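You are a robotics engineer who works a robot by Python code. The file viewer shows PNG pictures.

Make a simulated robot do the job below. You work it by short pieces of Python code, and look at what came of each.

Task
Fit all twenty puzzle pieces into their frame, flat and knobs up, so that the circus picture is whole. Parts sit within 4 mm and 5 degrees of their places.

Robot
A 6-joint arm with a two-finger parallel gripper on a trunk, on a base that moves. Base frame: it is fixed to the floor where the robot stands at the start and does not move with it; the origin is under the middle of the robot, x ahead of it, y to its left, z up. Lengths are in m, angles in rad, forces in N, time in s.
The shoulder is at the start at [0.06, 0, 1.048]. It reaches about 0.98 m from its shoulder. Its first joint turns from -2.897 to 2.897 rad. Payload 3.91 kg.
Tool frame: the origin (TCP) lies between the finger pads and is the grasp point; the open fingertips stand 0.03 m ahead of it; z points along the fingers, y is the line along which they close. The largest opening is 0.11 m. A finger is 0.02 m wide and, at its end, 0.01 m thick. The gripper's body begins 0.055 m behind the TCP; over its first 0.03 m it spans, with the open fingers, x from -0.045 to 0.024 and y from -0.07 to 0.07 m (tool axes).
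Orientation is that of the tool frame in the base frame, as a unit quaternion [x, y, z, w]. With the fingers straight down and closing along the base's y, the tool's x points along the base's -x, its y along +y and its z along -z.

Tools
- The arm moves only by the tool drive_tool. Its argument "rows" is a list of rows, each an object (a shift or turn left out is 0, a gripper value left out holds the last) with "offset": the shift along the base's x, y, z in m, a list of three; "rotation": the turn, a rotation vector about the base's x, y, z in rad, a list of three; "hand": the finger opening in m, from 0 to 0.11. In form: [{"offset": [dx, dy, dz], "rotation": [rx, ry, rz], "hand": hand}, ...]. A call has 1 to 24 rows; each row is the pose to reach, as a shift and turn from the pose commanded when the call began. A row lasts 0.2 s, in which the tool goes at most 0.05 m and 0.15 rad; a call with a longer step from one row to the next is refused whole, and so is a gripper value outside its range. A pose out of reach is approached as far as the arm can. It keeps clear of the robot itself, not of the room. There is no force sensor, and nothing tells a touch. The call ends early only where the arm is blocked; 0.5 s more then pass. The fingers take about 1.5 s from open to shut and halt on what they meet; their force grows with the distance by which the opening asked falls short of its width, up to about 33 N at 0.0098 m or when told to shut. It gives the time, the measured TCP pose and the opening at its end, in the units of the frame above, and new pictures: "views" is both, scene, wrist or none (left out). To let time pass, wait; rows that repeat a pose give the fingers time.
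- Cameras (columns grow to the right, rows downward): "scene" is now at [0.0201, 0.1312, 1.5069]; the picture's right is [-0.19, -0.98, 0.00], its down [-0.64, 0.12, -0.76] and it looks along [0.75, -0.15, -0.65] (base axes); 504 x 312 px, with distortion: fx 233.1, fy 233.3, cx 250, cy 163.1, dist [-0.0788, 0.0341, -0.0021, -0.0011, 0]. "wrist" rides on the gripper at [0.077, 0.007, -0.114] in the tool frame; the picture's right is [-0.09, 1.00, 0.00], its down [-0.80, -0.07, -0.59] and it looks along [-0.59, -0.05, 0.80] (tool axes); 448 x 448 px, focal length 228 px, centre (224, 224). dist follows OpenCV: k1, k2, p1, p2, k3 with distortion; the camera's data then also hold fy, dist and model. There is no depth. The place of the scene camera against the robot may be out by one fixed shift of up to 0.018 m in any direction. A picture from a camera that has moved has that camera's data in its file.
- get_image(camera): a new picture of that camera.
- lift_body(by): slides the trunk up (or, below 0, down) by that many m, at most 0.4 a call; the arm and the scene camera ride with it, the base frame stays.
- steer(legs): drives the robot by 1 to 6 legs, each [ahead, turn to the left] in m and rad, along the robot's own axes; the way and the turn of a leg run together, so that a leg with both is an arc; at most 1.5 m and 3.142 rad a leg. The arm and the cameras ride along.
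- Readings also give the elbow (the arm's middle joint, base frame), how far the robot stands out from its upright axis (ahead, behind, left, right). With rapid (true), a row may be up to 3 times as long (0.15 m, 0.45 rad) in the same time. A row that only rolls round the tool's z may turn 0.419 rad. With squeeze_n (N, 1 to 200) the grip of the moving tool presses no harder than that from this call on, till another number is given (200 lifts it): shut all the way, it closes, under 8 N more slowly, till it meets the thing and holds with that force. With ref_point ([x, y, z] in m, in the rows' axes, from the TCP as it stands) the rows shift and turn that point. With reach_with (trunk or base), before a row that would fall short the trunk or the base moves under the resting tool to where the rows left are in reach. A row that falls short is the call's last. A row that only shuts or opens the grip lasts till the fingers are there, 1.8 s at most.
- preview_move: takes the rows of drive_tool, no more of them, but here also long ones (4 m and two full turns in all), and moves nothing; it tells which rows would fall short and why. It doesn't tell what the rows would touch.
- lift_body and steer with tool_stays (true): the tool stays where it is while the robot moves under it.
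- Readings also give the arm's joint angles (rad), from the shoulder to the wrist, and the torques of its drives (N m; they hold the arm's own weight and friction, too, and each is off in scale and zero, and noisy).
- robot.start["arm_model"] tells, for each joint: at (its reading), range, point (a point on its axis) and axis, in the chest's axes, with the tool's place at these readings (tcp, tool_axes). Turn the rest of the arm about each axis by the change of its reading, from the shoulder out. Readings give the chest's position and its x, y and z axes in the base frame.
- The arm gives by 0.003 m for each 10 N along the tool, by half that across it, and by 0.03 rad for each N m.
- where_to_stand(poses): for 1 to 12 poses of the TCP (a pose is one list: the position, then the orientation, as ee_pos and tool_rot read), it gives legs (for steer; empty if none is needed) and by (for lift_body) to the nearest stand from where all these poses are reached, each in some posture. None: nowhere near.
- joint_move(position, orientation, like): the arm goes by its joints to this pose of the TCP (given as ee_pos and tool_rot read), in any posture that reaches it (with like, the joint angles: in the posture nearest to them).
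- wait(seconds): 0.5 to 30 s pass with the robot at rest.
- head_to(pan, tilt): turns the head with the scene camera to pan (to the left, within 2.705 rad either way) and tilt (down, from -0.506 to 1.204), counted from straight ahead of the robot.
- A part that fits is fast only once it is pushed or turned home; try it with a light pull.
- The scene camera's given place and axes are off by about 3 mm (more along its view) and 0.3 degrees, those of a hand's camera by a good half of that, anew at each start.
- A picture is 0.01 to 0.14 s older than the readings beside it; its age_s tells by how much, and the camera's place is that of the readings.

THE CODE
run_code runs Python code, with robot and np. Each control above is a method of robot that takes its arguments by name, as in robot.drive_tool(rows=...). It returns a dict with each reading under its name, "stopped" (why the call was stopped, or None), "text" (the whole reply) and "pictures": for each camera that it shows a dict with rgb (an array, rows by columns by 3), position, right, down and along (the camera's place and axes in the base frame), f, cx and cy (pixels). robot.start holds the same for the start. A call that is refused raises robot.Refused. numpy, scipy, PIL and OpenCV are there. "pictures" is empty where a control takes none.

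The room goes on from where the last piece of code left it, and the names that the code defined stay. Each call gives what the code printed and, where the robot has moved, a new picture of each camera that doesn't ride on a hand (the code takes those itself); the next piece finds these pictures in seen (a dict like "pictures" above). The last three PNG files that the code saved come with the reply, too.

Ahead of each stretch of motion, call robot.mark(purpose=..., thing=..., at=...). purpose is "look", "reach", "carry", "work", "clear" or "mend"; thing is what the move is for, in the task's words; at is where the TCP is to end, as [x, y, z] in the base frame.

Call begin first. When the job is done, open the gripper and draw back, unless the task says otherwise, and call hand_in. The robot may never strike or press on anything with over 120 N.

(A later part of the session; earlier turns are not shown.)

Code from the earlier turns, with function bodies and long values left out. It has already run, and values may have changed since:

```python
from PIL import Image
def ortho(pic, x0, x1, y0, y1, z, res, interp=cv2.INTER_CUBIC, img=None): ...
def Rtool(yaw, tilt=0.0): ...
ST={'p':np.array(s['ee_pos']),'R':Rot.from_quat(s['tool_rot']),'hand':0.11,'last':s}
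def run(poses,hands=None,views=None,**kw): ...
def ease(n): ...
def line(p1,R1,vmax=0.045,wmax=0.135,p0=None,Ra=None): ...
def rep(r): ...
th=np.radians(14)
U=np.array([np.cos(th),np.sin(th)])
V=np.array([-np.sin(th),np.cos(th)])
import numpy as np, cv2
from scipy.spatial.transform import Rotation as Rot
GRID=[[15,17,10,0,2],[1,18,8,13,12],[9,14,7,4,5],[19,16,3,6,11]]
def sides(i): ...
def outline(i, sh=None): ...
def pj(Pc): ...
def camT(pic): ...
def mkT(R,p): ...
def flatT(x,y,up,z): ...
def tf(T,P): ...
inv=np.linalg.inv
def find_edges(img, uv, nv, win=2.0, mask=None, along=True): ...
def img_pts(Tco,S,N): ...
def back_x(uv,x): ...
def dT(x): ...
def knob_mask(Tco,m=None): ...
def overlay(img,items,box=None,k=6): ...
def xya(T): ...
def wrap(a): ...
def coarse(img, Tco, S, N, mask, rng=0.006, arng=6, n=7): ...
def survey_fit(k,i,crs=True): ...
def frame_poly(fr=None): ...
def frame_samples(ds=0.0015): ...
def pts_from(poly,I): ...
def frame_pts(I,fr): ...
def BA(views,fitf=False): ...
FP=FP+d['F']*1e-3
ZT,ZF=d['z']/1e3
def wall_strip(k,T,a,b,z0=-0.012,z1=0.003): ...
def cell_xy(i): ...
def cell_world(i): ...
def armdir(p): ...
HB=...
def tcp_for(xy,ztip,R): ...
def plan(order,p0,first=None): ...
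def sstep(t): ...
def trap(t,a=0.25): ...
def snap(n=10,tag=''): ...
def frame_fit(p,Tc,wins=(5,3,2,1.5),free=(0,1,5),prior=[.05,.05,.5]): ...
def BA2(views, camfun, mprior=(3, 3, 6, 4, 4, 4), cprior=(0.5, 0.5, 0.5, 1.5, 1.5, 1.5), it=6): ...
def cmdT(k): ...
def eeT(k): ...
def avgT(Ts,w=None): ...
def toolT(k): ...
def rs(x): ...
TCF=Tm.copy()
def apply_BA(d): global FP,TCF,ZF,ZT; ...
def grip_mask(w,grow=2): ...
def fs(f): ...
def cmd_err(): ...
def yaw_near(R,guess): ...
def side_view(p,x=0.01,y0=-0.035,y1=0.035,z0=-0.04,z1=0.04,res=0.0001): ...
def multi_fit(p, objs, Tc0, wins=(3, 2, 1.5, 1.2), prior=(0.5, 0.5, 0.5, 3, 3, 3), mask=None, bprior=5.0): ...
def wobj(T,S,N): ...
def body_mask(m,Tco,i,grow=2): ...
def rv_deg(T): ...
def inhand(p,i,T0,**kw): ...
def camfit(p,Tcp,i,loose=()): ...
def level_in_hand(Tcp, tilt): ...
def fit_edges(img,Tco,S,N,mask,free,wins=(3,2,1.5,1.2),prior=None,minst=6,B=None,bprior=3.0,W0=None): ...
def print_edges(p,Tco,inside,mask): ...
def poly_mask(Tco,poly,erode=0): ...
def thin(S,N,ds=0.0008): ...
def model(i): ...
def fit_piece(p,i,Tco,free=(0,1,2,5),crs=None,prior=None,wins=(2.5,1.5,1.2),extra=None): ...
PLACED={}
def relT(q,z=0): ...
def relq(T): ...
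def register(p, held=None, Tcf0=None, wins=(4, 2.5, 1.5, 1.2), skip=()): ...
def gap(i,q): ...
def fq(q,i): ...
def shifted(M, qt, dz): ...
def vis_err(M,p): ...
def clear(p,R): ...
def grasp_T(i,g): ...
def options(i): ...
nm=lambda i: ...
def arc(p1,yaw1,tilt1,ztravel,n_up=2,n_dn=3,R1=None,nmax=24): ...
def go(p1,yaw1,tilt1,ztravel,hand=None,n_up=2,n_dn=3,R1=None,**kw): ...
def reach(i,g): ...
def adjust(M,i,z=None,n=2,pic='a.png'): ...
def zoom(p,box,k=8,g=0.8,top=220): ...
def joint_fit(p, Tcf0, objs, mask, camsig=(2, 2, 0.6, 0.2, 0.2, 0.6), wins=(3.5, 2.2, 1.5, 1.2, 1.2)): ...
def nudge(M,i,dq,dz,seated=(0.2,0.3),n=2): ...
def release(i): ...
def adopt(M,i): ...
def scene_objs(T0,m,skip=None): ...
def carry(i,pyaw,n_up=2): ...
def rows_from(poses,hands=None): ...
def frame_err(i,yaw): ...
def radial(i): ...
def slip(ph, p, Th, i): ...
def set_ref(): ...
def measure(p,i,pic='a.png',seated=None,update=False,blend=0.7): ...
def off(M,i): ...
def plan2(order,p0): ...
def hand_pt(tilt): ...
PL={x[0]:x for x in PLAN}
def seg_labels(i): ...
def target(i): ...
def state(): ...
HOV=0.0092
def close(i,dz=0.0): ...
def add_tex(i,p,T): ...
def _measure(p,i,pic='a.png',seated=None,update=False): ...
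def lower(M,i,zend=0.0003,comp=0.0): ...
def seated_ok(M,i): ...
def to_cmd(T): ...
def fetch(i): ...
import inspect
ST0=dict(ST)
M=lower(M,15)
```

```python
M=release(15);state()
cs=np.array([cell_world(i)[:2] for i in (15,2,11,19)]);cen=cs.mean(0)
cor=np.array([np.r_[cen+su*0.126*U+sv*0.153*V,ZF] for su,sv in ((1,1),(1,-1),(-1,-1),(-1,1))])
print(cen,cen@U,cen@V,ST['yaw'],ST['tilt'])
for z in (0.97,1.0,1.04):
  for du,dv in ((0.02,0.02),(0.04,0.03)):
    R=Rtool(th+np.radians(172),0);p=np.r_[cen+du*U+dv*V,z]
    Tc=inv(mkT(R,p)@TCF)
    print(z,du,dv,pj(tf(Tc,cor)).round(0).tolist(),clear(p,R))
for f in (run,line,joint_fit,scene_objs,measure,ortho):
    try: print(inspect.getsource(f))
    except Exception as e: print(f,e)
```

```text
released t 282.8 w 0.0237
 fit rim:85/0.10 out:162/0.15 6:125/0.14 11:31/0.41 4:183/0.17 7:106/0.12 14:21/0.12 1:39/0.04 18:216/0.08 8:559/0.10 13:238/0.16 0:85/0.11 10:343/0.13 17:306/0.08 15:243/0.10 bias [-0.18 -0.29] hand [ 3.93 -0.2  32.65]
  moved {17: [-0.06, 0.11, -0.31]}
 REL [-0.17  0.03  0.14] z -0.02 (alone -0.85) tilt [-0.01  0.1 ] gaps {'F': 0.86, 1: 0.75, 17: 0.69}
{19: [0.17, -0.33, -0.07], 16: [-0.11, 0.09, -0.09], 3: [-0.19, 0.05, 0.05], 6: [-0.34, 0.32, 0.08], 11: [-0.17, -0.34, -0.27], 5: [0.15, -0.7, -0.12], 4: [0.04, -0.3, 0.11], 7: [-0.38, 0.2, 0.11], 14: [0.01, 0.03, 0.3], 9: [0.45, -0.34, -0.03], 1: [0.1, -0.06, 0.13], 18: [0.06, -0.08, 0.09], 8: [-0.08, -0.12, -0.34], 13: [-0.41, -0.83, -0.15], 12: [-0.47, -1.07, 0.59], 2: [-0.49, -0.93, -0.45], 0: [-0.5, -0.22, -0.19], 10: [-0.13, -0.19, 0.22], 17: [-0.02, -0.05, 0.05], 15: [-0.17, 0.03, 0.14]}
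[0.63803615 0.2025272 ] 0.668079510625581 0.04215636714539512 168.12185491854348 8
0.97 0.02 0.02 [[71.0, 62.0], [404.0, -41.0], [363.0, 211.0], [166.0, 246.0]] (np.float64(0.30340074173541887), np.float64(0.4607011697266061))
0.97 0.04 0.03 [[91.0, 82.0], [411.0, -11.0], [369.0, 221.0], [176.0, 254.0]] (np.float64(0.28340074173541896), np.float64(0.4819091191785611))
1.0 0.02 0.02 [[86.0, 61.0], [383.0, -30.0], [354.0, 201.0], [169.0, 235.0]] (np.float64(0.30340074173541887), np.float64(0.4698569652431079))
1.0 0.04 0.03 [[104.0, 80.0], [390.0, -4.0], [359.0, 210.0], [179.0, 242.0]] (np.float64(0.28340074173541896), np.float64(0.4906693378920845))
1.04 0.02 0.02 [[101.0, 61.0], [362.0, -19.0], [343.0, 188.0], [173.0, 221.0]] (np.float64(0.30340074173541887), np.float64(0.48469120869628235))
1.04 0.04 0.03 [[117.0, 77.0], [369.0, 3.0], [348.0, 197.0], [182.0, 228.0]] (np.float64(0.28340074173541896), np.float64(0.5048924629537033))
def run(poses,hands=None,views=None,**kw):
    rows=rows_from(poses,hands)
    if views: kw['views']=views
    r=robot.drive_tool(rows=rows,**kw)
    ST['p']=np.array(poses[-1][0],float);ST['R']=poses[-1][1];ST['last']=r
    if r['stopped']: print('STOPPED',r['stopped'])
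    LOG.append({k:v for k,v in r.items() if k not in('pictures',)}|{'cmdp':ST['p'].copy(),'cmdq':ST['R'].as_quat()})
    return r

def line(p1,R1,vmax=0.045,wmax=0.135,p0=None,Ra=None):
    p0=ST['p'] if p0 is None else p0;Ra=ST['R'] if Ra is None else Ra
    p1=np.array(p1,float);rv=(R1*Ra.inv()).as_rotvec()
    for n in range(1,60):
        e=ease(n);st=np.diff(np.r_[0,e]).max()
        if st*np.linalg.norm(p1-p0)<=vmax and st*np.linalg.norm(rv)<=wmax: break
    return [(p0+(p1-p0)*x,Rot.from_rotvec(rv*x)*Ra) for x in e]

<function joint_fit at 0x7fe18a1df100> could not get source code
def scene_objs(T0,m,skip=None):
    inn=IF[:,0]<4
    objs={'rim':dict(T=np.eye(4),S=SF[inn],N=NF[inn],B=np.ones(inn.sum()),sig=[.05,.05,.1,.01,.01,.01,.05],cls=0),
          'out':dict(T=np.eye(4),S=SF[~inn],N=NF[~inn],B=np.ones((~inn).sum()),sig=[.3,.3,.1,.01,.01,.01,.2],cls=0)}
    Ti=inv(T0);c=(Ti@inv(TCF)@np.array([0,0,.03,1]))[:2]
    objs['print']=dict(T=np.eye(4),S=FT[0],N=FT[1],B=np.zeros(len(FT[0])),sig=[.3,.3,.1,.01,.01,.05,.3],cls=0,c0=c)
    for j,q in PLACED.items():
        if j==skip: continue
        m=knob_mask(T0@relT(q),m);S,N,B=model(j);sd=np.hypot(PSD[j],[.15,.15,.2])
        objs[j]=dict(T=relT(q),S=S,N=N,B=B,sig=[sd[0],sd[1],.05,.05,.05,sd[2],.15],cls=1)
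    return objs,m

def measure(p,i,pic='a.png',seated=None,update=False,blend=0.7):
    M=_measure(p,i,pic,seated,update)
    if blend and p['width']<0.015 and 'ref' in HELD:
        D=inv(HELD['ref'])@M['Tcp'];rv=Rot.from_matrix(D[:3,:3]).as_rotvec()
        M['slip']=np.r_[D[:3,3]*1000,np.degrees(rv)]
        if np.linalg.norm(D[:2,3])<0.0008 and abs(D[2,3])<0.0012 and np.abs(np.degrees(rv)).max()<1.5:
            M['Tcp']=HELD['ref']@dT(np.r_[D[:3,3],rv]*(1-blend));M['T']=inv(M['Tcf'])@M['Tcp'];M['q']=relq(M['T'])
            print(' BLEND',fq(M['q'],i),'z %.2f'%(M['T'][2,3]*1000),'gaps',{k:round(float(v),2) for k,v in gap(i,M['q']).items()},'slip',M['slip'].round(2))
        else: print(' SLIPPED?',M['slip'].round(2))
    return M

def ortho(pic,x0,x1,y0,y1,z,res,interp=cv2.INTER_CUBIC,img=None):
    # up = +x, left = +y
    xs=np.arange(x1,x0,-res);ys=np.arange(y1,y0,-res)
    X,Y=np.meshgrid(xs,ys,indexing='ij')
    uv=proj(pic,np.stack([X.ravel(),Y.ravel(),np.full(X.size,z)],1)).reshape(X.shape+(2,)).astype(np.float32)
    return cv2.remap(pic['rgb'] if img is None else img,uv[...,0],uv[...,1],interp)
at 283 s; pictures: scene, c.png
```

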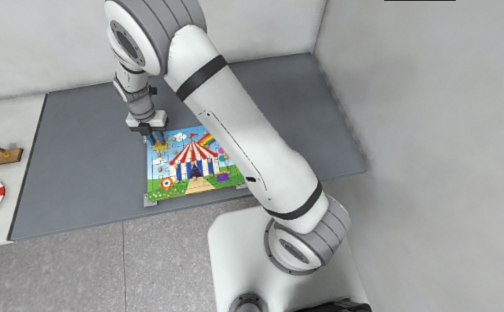

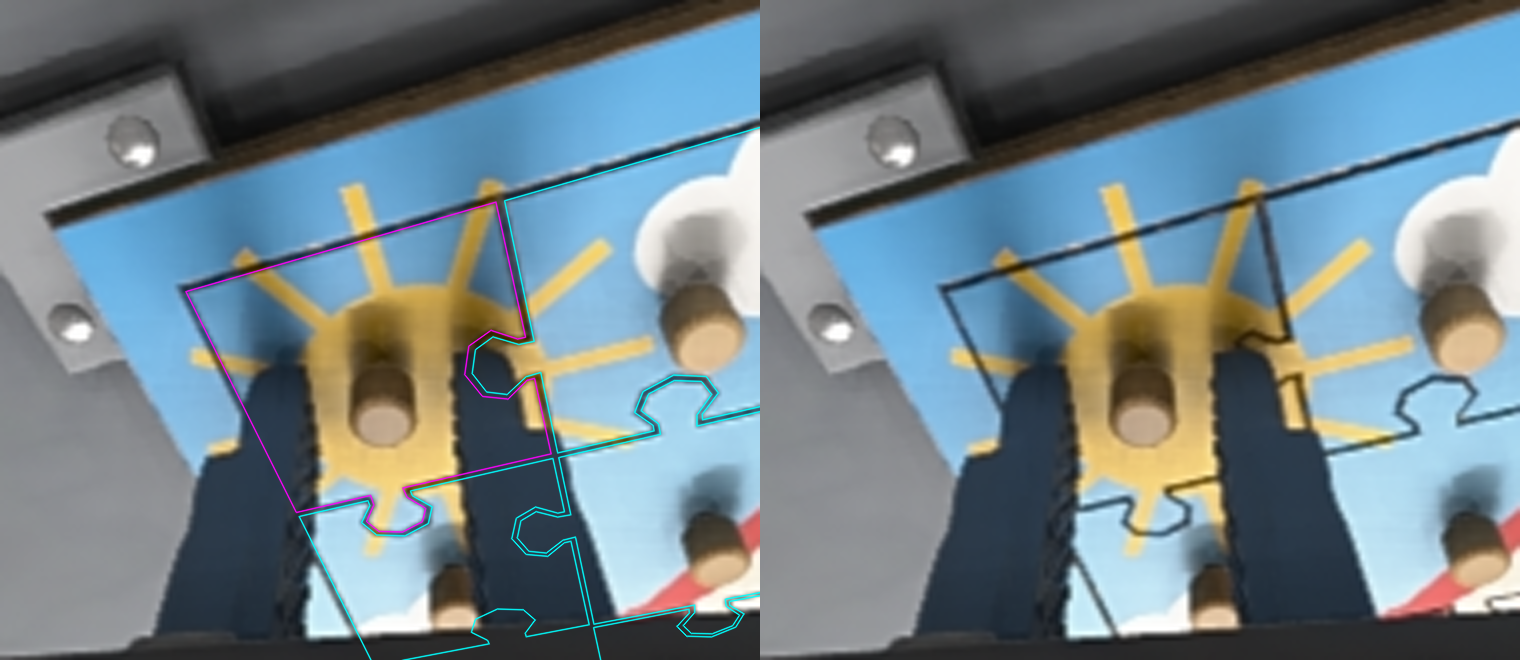

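```python
R1=Rtool(th+np.radians(177),0);p1=np.r_[cen+0.038*U+0.008*V,1.01]
p0=ST['p'].copy();R0=ST['R'];rv=(R1*R0.inv()).as_rotvec()
n=9;ps=[];hs=[]
for j in range(1,n+1):
    t=j/n;sz=sstep(t);s=sstep(np.clip((j-2)/(n-2),0,1))
    p=np.r_[p0[:2]+(p1[:2]-p0[:2])*s,p0[2]+(p1[2]-p0[2])*sz]
    ps.append((p,Rot.from_rotvec(rv*s)*R0));hs.append(None if j<4 else 0.11)
P=np.array([p0]+[x[0] for x in ps]);print(((P-p0)*1000).round(0),np.linalg.norm(np.diff(P,axis=0),axis=1).max())
pv=robot.preview_move(rows=rows_from(ps))['text'];print(pv)
assert 'every row is in reach' in pv
robot.mark(purpose='clear',thing='the finished puzzle',at=p1.tolist())
r=run(ps,hs);rep(r)
p=snap(16,'final')
Image.fromarray(np.clip(p['rgbf'],0,255).astype(np.uint8)).resize((1120,1120),Image.BICUBIC).save('a.png')
```

```text
[[   0.    0.    0.]
 [   0.    0.    6.]
 [   0.    0.   21.]
 [  -1.   -6.   43.]
 [  -4.  -21.   70.]
 [  -7.  -43.   97.]
 [ -11.  -66.  124.]
 [ -14.  -87.  146.]
 [ -17. -102.  161.]
 [ -18. -108.  167.]] 0.03520805641434838
every row is in reach
t 285.1 pos [0.6711, 0.2187, 1.0105] err mm [-1.9 -0.8  0.5] rot err deg [0.23 0.02 0.14] w 0.1098 q [-0.602, 0.264, 0.0, 2.005, 0.005, 0.871, -2.499] tau [1.07, -15.78, 1.03, -6.11, -0.17, 0.1, 0.1] chest [0.3145, -0.1303, 1.0478]
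at 285 s; pictures: scene, a.png
```

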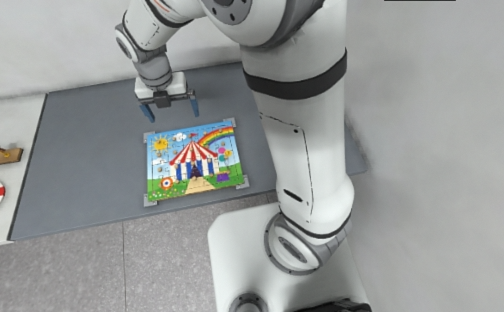

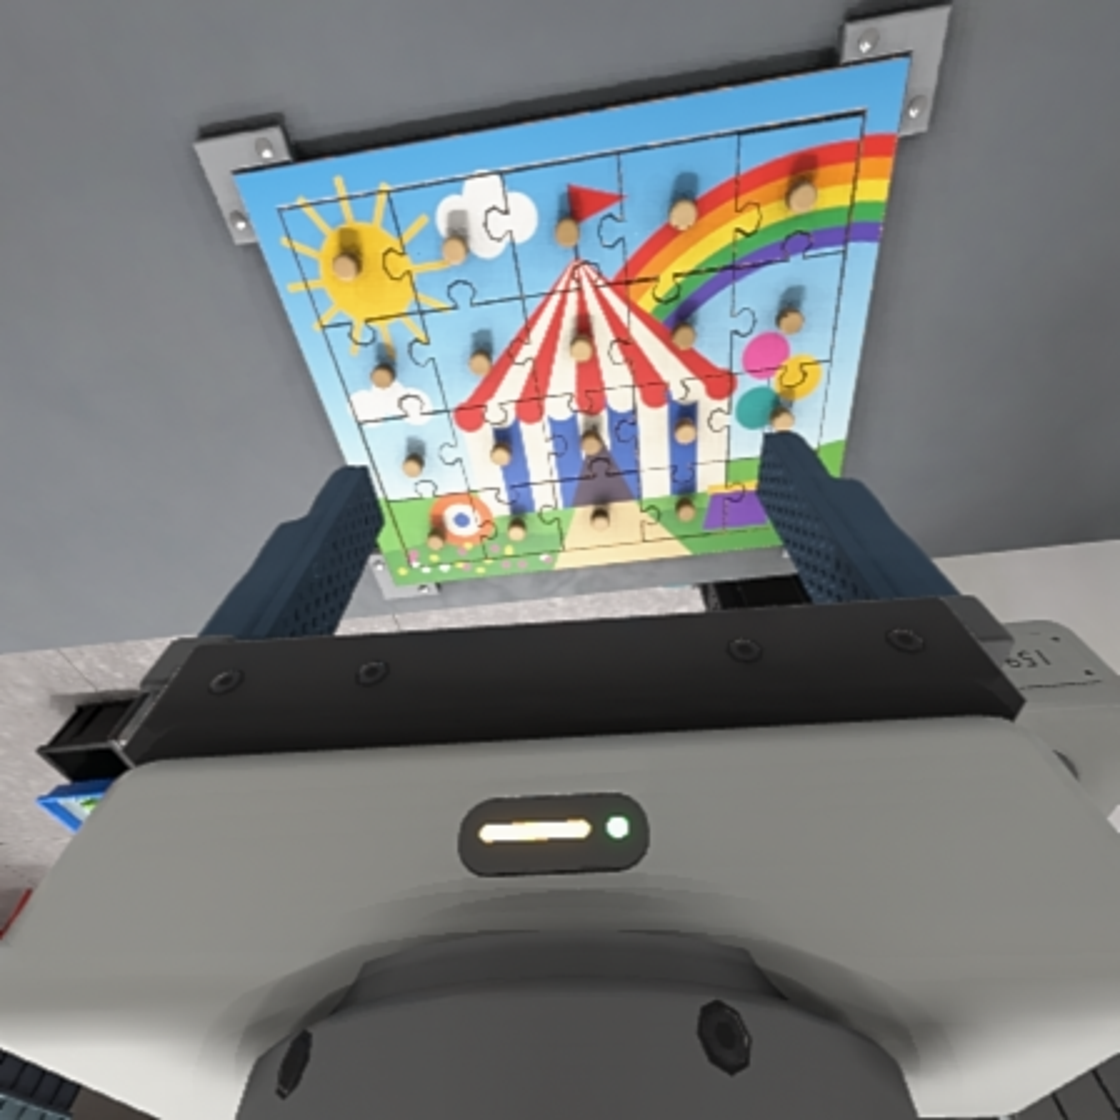

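```python
Tc=inv(toolT(p['k'])@TCF)@flatT(*FP,ZF)
img=np.clip(p['rgbf'],0,255).astype(np.float32)
# rim-based refinement of the view (rim corners vs. dark seam)
gray=img.mean(2);dark=cv2.GaussianBlur(gray,(0,0),2.0)-cv2.GaussianBlur(gray,(0,0),0.6)
from scipy.ndimage import map_coordinates
from scipy.optimize import minimize
def dens(P,step=0.001):
    Q=[];
    for a,b in zip(P,np.roll(P,-1,0)):
        n=max(1,int(np.linalg.norm(b-a)/step));Q+= [a+(b-a)*k/n for k in range(n)]
    return np.array(Q)
nomT={i:inv(flatT(*FP,ZF))@flatT(*cell_world(i)[:2],FP[2],ZF) for row in GRID for i in row}
pts=np.vstack([tf(nomT[i],dens(outline(i))) for i in nomT])
def sc(x):
    uv=pj(tf(Tc@dT(np.r_[x[:3]*1e-3,np.radians(x[3:])]),pts));return -map_coordinates(dark,[uv[:,1],uv[:,0]],order=1).mean()
best=min((minimize(sc,np.array([a,b,0,0,0,0.]),method='Powell') for a in(-2,0,2) for b in (-2,0,2)),key=lambda r:r.fun)
print('view fit',best.x.round(2),round(best.fun,2));Tv=Tc@dT(np.r_[best.x[:3]*1e-3,np.radians(best.x[3:])])
res=0.00025;xs=np.arange(-0.16,0.16,res);ys=np.arange(0.135,-0.135,-res);X,Y=np.meshgrid(xs,ys)
uv=pj(tf(Tv,np.stack([X.ravel(),Y.ravel(),0*X.ravel()],1))).reshape(X.shape+(2,)).astype(np.float32)
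o=np.clip(cv2.remap(img,uv[...,0],uv[...,1],cv2.INTER_CUBIC),0,255).astype(np.uint8);o2=o.copy()
for i in nomT:
    Q=tf(nomT[i],outline(i));cv2.polylines(o2,[np.round(np.c_[(Q[:,0]+0.16)/res,(0.135-Q[:,1])/res]).astype(np.int32)],True,(255,0,255),1)
Image.fromarray(o).save('a.png');Image.fromarray(o2).save('b.png')
S=np.mean([robot.get_image(camera='scene')['pictures']['scene']['rgb'].astype(float) for _ in range(6)],0).astype(np.uint8)
Image.fromarray(S[108:216,130:262]).resize((132*8,108*8),Image.BICUBIC).save('c.png')
E=np.array([fq(PLACED[i],i) for i in PLACED]);print(len(PLACED),'max mm',np.hypot(E[:,0],E[:,1]).max().round(2),'max deg',np.abs(E[:,2]).max())
```

```text
view fit [-0.7  -1.33  1.32  0.05 -0.09 -0.12] -17.4
20 max mm 1.17 max deg 0.59
at 285 s; pictures: a.png, b.png, c.png
```

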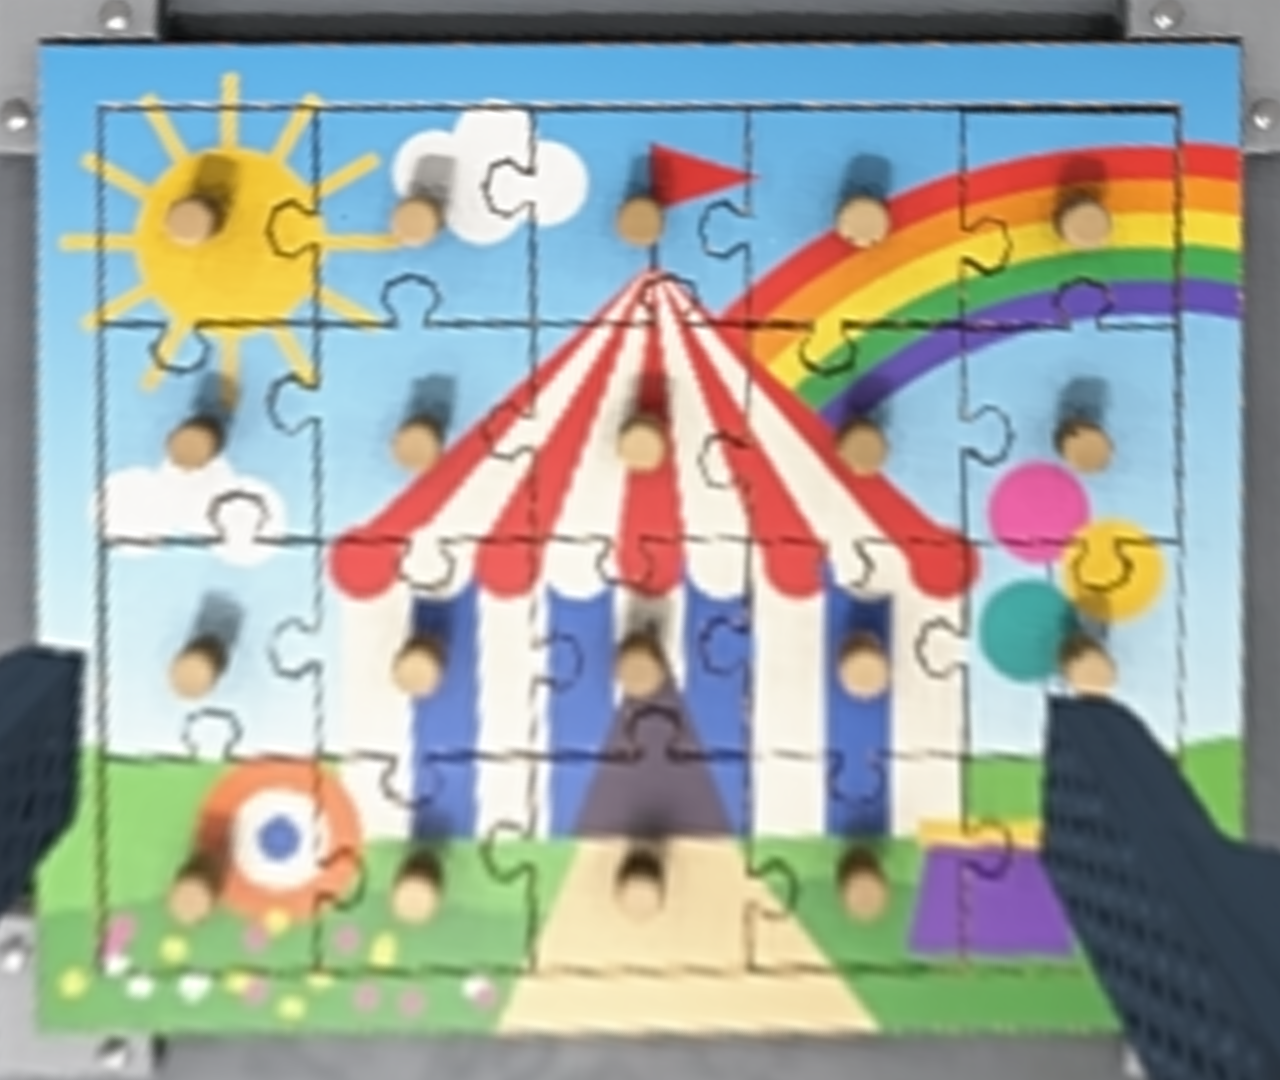

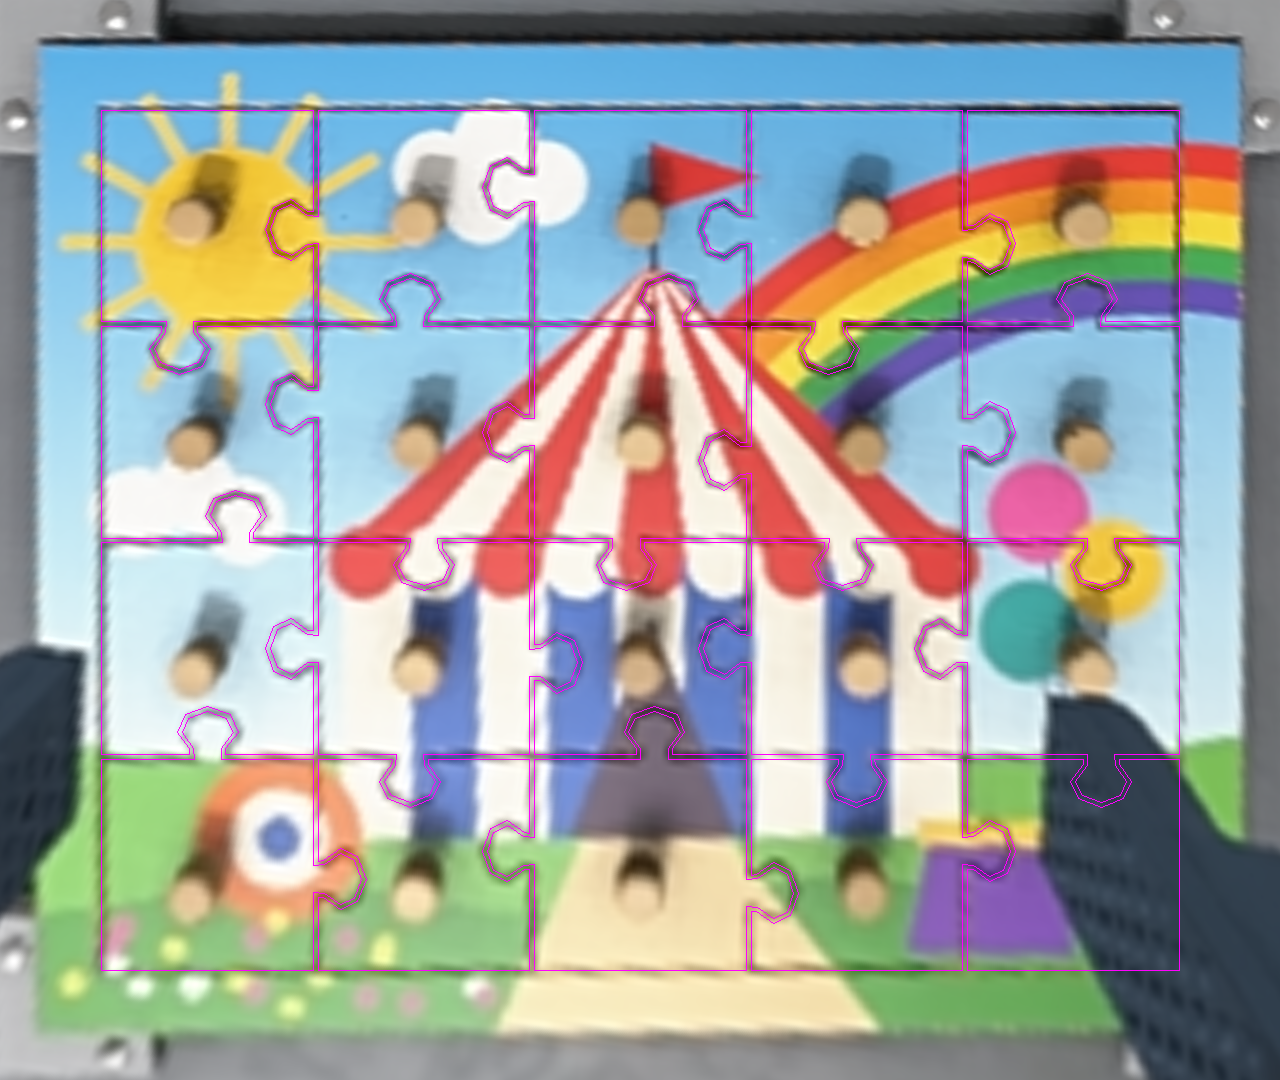

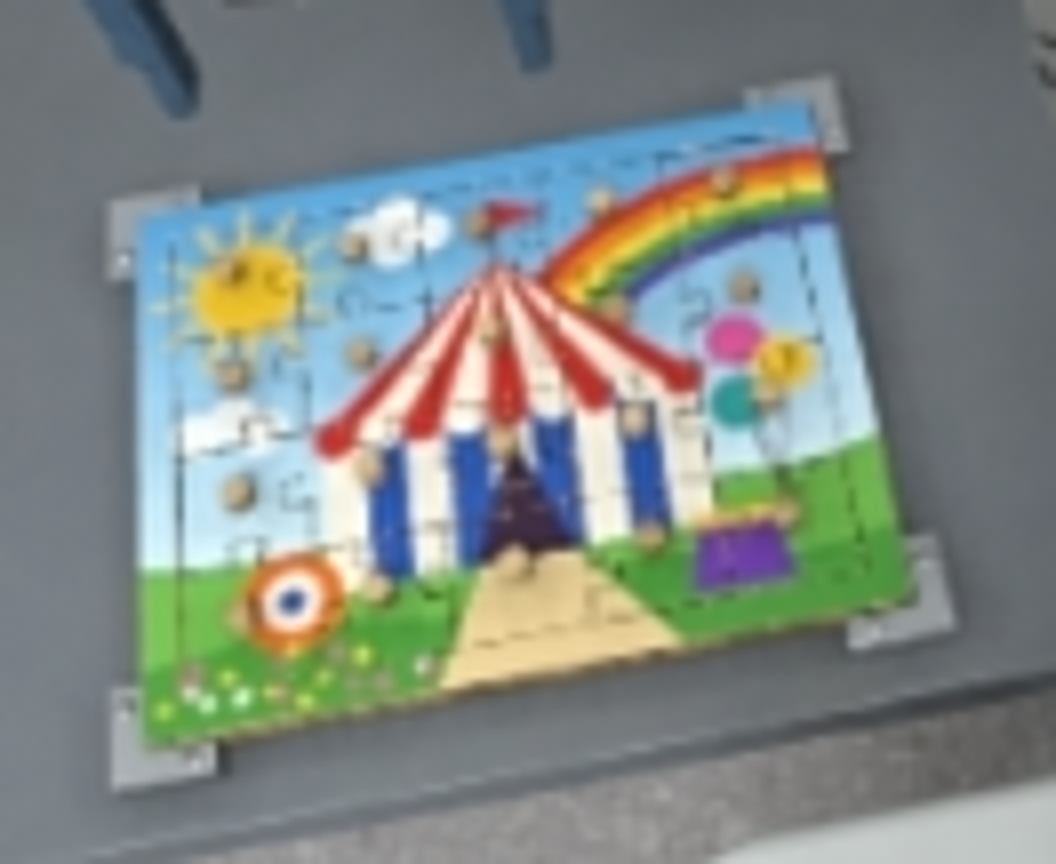

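Request:
hand_in()

```text
Handed in.
```

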